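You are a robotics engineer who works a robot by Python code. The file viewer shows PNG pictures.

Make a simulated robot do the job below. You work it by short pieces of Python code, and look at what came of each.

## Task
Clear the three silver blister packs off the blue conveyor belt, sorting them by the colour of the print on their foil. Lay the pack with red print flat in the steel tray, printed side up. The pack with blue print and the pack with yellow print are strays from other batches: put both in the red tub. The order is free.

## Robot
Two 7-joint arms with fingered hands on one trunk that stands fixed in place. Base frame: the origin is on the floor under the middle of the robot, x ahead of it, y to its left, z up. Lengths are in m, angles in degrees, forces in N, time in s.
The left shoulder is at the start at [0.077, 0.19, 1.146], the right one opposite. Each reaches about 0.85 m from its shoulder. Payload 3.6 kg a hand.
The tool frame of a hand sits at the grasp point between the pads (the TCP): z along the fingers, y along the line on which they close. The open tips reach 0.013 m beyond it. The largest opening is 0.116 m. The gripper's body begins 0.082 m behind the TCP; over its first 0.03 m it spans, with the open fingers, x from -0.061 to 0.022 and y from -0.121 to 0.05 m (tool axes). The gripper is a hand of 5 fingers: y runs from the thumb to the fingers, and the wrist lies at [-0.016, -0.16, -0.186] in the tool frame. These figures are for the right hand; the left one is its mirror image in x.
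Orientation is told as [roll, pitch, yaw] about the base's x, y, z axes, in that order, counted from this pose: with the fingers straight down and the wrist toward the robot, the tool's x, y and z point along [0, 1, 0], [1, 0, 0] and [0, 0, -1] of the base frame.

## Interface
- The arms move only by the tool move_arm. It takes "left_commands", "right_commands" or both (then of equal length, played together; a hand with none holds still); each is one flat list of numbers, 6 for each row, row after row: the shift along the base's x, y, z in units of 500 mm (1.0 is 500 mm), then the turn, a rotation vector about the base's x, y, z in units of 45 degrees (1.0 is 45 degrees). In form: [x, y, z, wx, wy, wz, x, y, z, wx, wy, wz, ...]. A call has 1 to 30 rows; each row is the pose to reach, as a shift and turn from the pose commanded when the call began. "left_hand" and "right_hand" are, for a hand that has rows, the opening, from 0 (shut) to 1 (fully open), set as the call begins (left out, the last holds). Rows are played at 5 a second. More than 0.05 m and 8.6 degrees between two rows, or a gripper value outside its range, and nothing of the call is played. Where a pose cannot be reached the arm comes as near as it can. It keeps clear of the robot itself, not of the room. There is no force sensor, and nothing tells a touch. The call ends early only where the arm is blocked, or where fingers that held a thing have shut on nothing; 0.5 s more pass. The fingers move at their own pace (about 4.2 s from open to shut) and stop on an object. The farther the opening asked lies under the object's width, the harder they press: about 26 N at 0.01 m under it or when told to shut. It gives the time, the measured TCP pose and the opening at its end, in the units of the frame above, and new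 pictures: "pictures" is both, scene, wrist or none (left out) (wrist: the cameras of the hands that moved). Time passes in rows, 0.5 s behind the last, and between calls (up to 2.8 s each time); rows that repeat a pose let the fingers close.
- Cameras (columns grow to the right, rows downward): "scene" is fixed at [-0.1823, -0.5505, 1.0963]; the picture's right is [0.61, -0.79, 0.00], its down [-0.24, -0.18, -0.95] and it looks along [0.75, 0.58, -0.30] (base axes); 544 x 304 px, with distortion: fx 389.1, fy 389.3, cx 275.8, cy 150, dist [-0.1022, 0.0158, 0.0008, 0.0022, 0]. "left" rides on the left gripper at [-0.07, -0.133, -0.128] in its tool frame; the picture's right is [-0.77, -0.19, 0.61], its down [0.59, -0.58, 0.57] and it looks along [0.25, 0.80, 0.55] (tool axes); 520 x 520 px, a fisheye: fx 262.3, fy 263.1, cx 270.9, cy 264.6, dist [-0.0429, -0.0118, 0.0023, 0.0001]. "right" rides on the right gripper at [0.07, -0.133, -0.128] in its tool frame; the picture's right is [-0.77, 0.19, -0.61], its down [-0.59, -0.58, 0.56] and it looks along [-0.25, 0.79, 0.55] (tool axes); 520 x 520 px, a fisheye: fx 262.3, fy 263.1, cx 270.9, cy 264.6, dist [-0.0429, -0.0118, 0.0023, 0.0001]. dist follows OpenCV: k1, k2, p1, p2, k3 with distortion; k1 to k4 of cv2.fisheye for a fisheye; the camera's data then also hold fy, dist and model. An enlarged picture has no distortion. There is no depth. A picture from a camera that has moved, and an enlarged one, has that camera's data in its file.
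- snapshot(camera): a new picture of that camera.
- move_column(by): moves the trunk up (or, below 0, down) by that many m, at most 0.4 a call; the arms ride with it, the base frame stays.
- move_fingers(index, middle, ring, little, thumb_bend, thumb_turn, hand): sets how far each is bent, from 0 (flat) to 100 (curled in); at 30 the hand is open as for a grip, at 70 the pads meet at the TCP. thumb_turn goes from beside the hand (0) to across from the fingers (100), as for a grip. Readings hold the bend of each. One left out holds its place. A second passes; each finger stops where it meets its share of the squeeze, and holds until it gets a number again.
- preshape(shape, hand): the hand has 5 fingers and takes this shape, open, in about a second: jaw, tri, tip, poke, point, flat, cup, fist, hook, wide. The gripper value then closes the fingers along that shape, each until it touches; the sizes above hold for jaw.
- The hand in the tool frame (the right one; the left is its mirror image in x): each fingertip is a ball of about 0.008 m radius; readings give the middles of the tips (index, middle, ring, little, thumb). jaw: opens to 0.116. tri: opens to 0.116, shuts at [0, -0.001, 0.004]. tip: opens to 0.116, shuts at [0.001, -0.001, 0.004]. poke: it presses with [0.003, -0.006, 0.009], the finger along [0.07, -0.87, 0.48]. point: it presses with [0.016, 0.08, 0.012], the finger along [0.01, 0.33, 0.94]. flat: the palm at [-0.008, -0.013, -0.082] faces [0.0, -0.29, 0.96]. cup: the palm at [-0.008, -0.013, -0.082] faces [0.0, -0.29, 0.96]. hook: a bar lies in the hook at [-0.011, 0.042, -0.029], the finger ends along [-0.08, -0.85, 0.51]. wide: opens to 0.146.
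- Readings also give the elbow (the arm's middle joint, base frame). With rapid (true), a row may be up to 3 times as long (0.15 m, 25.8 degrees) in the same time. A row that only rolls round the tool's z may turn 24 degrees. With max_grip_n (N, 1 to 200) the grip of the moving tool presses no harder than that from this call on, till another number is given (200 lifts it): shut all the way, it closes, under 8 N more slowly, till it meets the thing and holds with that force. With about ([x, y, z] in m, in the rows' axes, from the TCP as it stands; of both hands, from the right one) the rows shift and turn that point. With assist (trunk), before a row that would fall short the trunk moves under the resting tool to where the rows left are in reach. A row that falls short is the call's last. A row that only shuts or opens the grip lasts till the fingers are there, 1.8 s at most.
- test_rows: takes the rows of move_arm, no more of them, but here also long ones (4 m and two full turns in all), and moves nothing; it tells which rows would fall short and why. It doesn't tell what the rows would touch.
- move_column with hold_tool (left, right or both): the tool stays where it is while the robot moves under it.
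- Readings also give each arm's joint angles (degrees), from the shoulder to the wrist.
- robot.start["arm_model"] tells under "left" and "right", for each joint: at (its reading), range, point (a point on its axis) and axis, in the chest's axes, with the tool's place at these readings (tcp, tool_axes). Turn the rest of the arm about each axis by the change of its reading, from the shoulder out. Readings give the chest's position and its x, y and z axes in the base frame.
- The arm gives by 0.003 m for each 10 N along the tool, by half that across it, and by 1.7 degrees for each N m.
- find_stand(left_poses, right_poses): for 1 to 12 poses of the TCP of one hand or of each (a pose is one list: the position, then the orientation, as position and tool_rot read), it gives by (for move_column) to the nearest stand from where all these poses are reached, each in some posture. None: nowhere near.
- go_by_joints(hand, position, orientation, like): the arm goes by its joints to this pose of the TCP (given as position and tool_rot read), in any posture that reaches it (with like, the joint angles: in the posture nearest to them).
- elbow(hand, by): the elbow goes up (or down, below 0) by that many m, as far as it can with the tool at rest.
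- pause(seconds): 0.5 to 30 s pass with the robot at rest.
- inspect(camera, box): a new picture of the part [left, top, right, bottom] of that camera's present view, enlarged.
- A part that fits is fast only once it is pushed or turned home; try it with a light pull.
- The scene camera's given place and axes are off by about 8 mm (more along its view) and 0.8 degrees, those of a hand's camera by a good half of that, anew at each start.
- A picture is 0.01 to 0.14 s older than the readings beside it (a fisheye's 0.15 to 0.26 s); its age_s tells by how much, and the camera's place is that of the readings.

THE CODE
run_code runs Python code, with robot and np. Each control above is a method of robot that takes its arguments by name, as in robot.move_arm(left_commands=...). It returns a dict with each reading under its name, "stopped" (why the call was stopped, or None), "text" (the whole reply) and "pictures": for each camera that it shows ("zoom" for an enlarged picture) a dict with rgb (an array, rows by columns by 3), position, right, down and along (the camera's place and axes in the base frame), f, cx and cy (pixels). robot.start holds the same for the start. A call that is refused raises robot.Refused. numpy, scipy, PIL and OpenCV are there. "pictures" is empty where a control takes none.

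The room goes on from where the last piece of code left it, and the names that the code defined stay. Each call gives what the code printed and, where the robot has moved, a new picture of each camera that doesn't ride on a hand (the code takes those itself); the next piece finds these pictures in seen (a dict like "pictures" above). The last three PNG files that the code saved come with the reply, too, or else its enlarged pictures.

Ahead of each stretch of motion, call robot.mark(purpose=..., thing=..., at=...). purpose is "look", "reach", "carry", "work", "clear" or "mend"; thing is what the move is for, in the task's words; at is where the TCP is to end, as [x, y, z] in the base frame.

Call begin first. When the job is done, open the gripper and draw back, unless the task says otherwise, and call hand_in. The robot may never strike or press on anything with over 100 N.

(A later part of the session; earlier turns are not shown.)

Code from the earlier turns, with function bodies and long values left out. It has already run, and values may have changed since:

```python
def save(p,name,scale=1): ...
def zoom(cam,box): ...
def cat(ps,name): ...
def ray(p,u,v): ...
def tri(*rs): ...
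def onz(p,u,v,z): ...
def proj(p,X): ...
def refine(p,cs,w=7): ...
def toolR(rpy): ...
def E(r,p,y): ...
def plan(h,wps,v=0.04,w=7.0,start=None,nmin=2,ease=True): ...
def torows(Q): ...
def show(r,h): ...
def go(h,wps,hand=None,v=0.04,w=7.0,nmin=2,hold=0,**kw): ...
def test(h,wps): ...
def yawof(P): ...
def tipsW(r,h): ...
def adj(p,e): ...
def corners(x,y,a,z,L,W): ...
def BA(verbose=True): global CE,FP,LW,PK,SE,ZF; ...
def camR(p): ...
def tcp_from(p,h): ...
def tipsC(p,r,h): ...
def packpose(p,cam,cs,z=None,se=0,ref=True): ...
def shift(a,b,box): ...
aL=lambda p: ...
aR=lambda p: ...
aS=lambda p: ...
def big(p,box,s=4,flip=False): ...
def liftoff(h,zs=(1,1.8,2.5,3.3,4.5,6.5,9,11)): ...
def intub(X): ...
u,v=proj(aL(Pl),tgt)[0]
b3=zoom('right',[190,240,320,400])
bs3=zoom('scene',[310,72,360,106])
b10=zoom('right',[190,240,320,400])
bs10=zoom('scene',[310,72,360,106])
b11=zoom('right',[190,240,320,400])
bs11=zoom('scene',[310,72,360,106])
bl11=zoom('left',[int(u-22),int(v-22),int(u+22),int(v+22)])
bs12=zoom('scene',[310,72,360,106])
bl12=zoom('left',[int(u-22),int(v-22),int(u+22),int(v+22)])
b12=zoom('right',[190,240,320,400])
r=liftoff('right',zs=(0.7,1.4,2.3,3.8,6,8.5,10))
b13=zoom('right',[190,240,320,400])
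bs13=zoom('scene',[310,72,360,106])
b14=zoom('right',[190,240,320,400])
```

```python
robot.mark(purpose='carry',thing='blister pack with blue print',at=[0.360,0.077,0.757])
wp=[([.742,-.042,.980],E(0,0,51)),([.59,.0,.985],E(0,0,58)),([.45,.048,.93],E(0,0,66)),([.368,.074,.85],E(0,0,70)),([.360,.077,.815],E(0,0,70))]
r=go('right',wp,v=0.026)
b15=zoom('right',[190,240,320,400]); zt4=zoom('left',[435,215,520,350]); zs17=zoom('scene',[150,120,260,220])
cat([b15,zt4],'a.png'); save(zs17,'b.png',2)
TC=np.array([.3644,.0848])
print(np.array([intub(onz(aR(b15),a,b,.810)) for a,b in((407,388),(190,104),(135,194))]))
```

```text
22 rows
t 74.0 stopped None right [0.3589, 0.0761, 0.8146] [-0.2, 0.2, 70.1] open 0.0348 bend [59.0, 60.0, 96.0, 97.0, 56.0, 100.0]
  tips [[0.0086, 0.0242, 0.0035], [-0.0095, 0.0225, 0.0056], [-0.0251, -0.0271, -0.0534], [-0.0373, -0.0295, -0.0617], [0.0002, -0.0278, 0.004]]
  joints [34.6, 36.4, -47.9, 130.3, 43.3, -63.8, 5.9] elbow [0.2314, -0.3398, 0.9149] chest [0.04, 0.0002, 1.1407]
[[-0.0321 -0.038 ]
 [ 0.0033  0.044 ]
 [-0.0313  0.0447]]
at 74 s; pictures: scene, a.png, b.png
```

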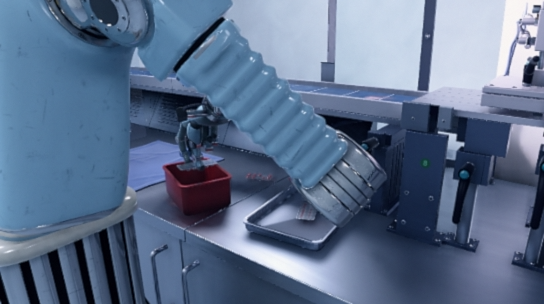

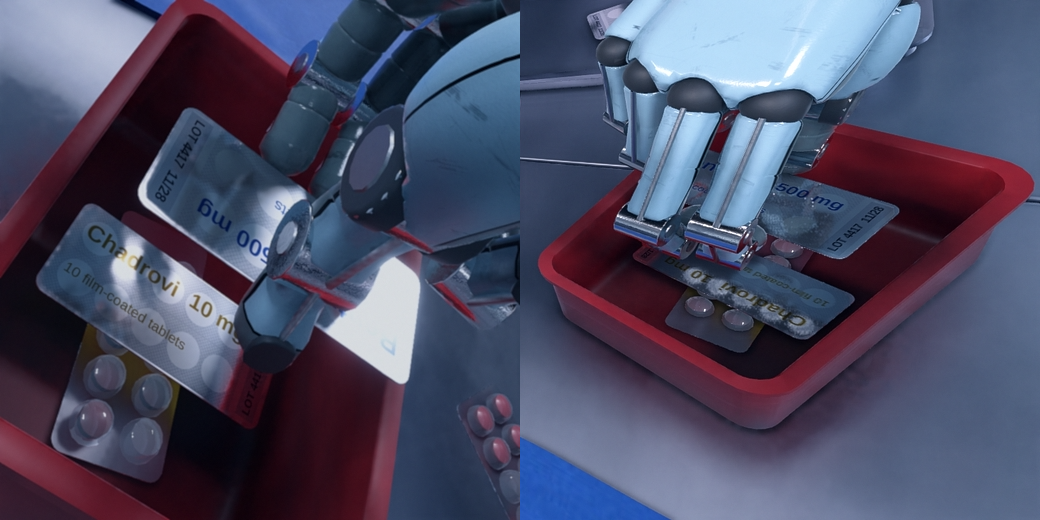

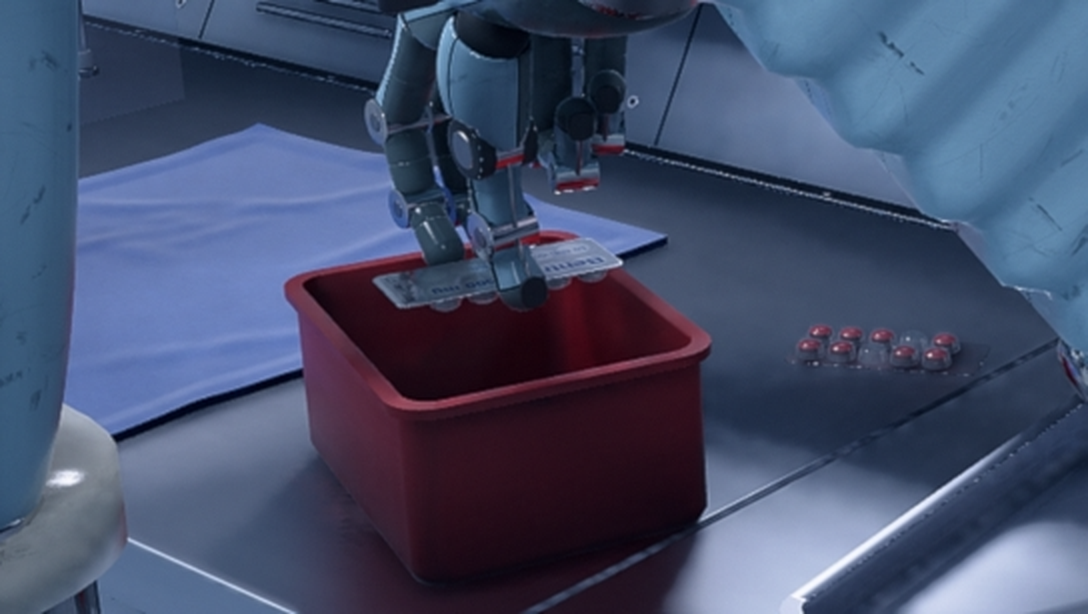

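```python
robot.mark(purpose='carry',thing='blister pack with blue print',at=[0.362,0.077,0.759])
r=go('right',[([.3618,.0772,.759],E(0,0,70))],v=0.018)
robot.mark(purpose='clear',thing='blister pack with blue print',at=[0.362,0.077,0.759])
r=robot.move_arm(right_commands=[0]*6,right_hand=0.39); show(r,'right')
b16=zoom('right',[190,240,320,400]); zs18=zoom('scene',[150,120,260,220]); zt5=zoom('left',[435,215,520,350])
cat([b16,zt5],'a.png'); save(zs18,'b.png',2)
```

```text
6 rows
t 75.5 stopped None right [0.3621, 0.0771, 0.7593] [-0.1, 0.1, 70.1] open 0.0348 bend [59.0, 60.0, 96.0, 97.0, 56.0, 100.0]
  tips [[0.0086, 0.0242, 0.0035], [-0.0095, 0.0225, 0.0056], [-0.0251, -0.0271, -0.0534], [-0.0373, -0.0295, -0.0617], [0.0002, -0.0278, 0.004]]
  joints [30.3, 35.9, -51.5, 123.2, 40.4, -55.4, 0.4] elbow [0.2066, -0.3416, 0.9007] chest [0.04, 0.0002, 1.1407]
t 76.5 stopped None right [0.3624, 0.0767, 0.7595] [-0.1, 0.2, 70.1] open 0.0445 bend [55.0, 55.0, 95.0, 97.0, 55.0, 100.0]
  tips [[0.009, 0.0308, 0.0041], [-0.0094, 0.0296, 0.0051], [-0.0258, -0.0265, -0.0517], [-0.0366, -0.0287, -0.0612], [-0.0005, -0.0307, 0.0057]]
  joints [30.3, 35.9, -51.5, 123.2, 40.3, -55.4, 0.4] elbow [0.2066, -0.3416, 0.9007] chest [0.04, 0.0002, 1.1407]
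at 77 s; pictures: scene, a.png, b.png
```

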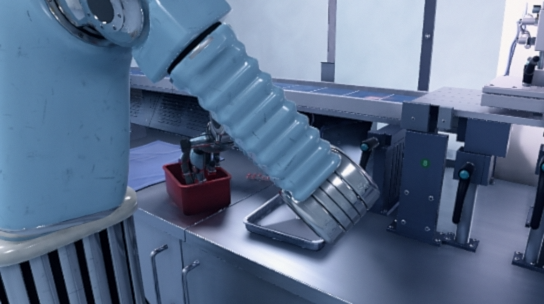

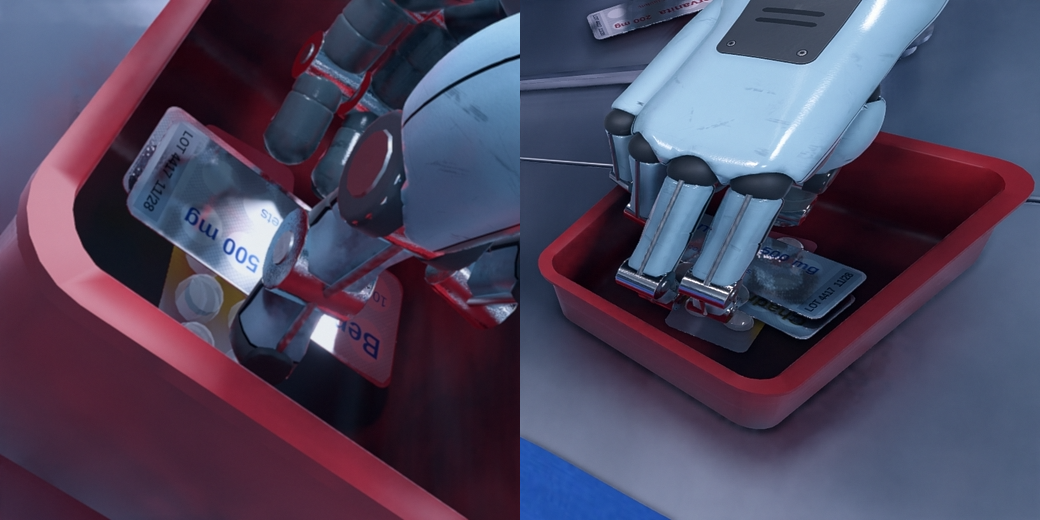

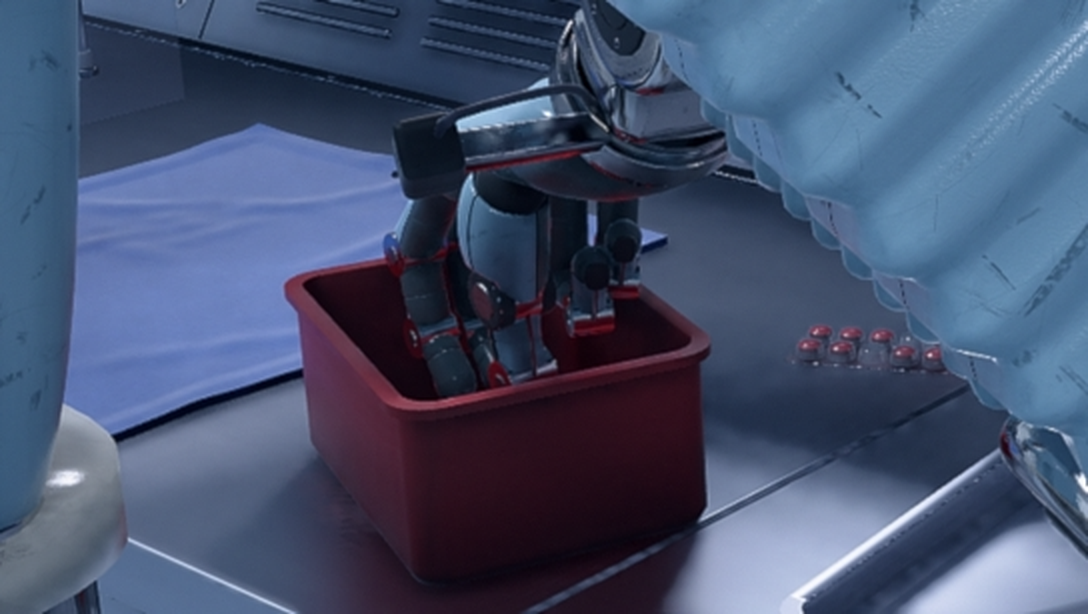

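```python
robot.mark(purpose='clear',thing='blister pack with blue print',at=[0.47,-0.15,1.06])
r=go('right',[([.3618,.0772,.83],E(0,0,70)),([.39,.02,.94],E(0,0,60)),([.47,-.15,1.06],E(0,0,35))],hand=1.0,v=0.042)
f1=zoom('left',[435,225,520,350]); f2=zoom('scene',[235,170,375,260]); f3=robot.snapshot(camera='left')['pictures']['left']; f4=robot.snapshot(camera='right')['pictures']['right']
cat([f1,f3,f4],'a.png'); save(f2,'b.png',2)
```

```text
13 rows
t 79.5 stopped None right [0.4704, -0.1507, 1.0599] [0.1, 0.2, 35.0] open 0.1159 bend [30.0, 30.0, 95.0, 96.0, 30.0, 97.0]
  tips [[0.0099, 0.0659, 0.0039], [-0.0092, 0.0658, 0.0045], [-0.0259, -0.0274, -0.0507], [-0.0375, -0.029, -0.0601], [0.0002, -0.0657, 0.0037]]
  joints [44.5, 63.8, -0.4, 131.1, 77.4, -86.2, 24.0] elbow [0.2344, -0.4479, 1.0631] chest [0.0397, -0.0001, 1.1414]
at 80 s; pictures: scene, a.png, b.png
```

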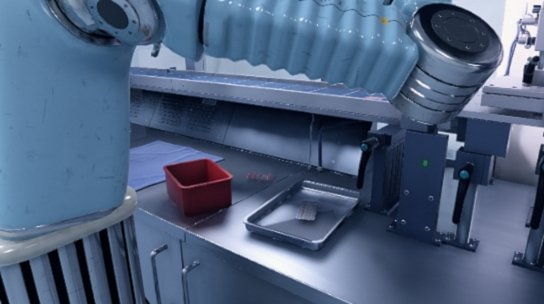

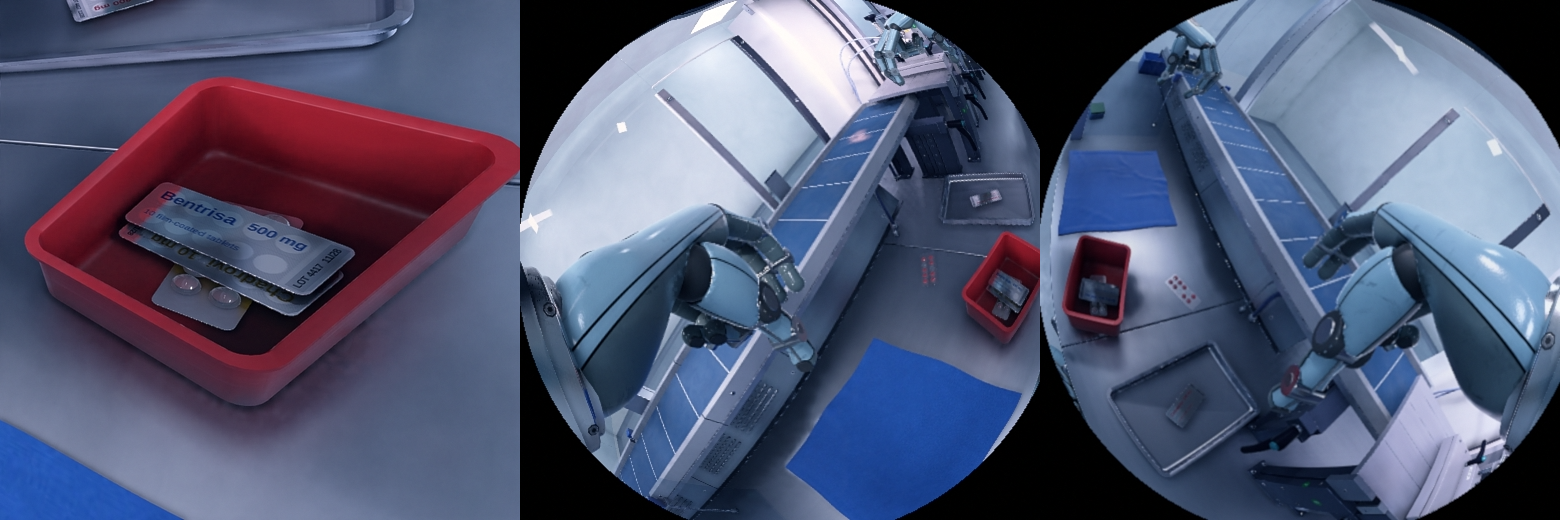

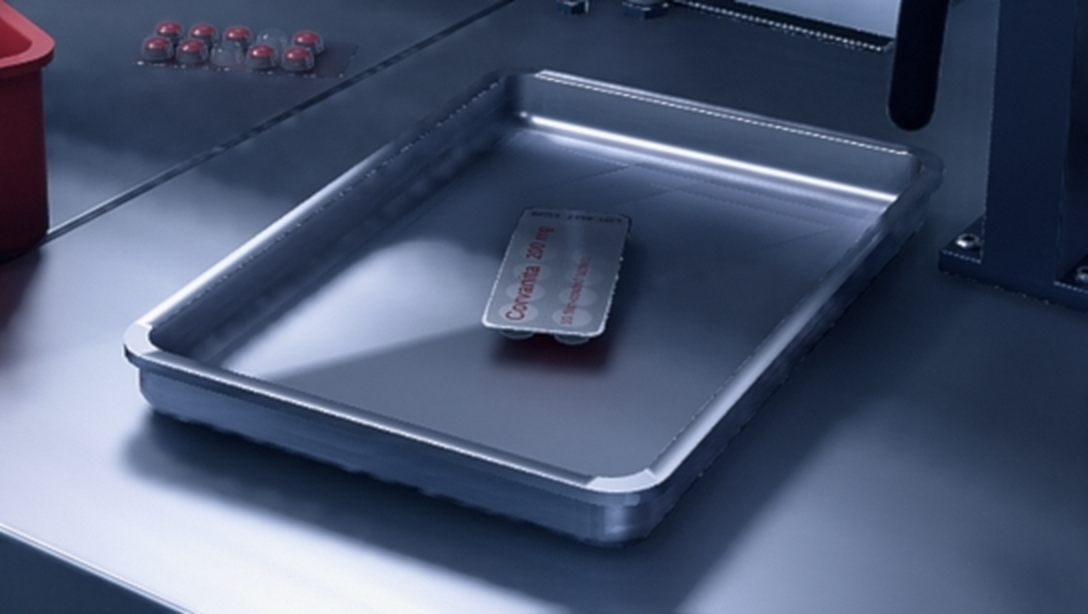

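Request:
hand_in()

```text
Handed in.
```

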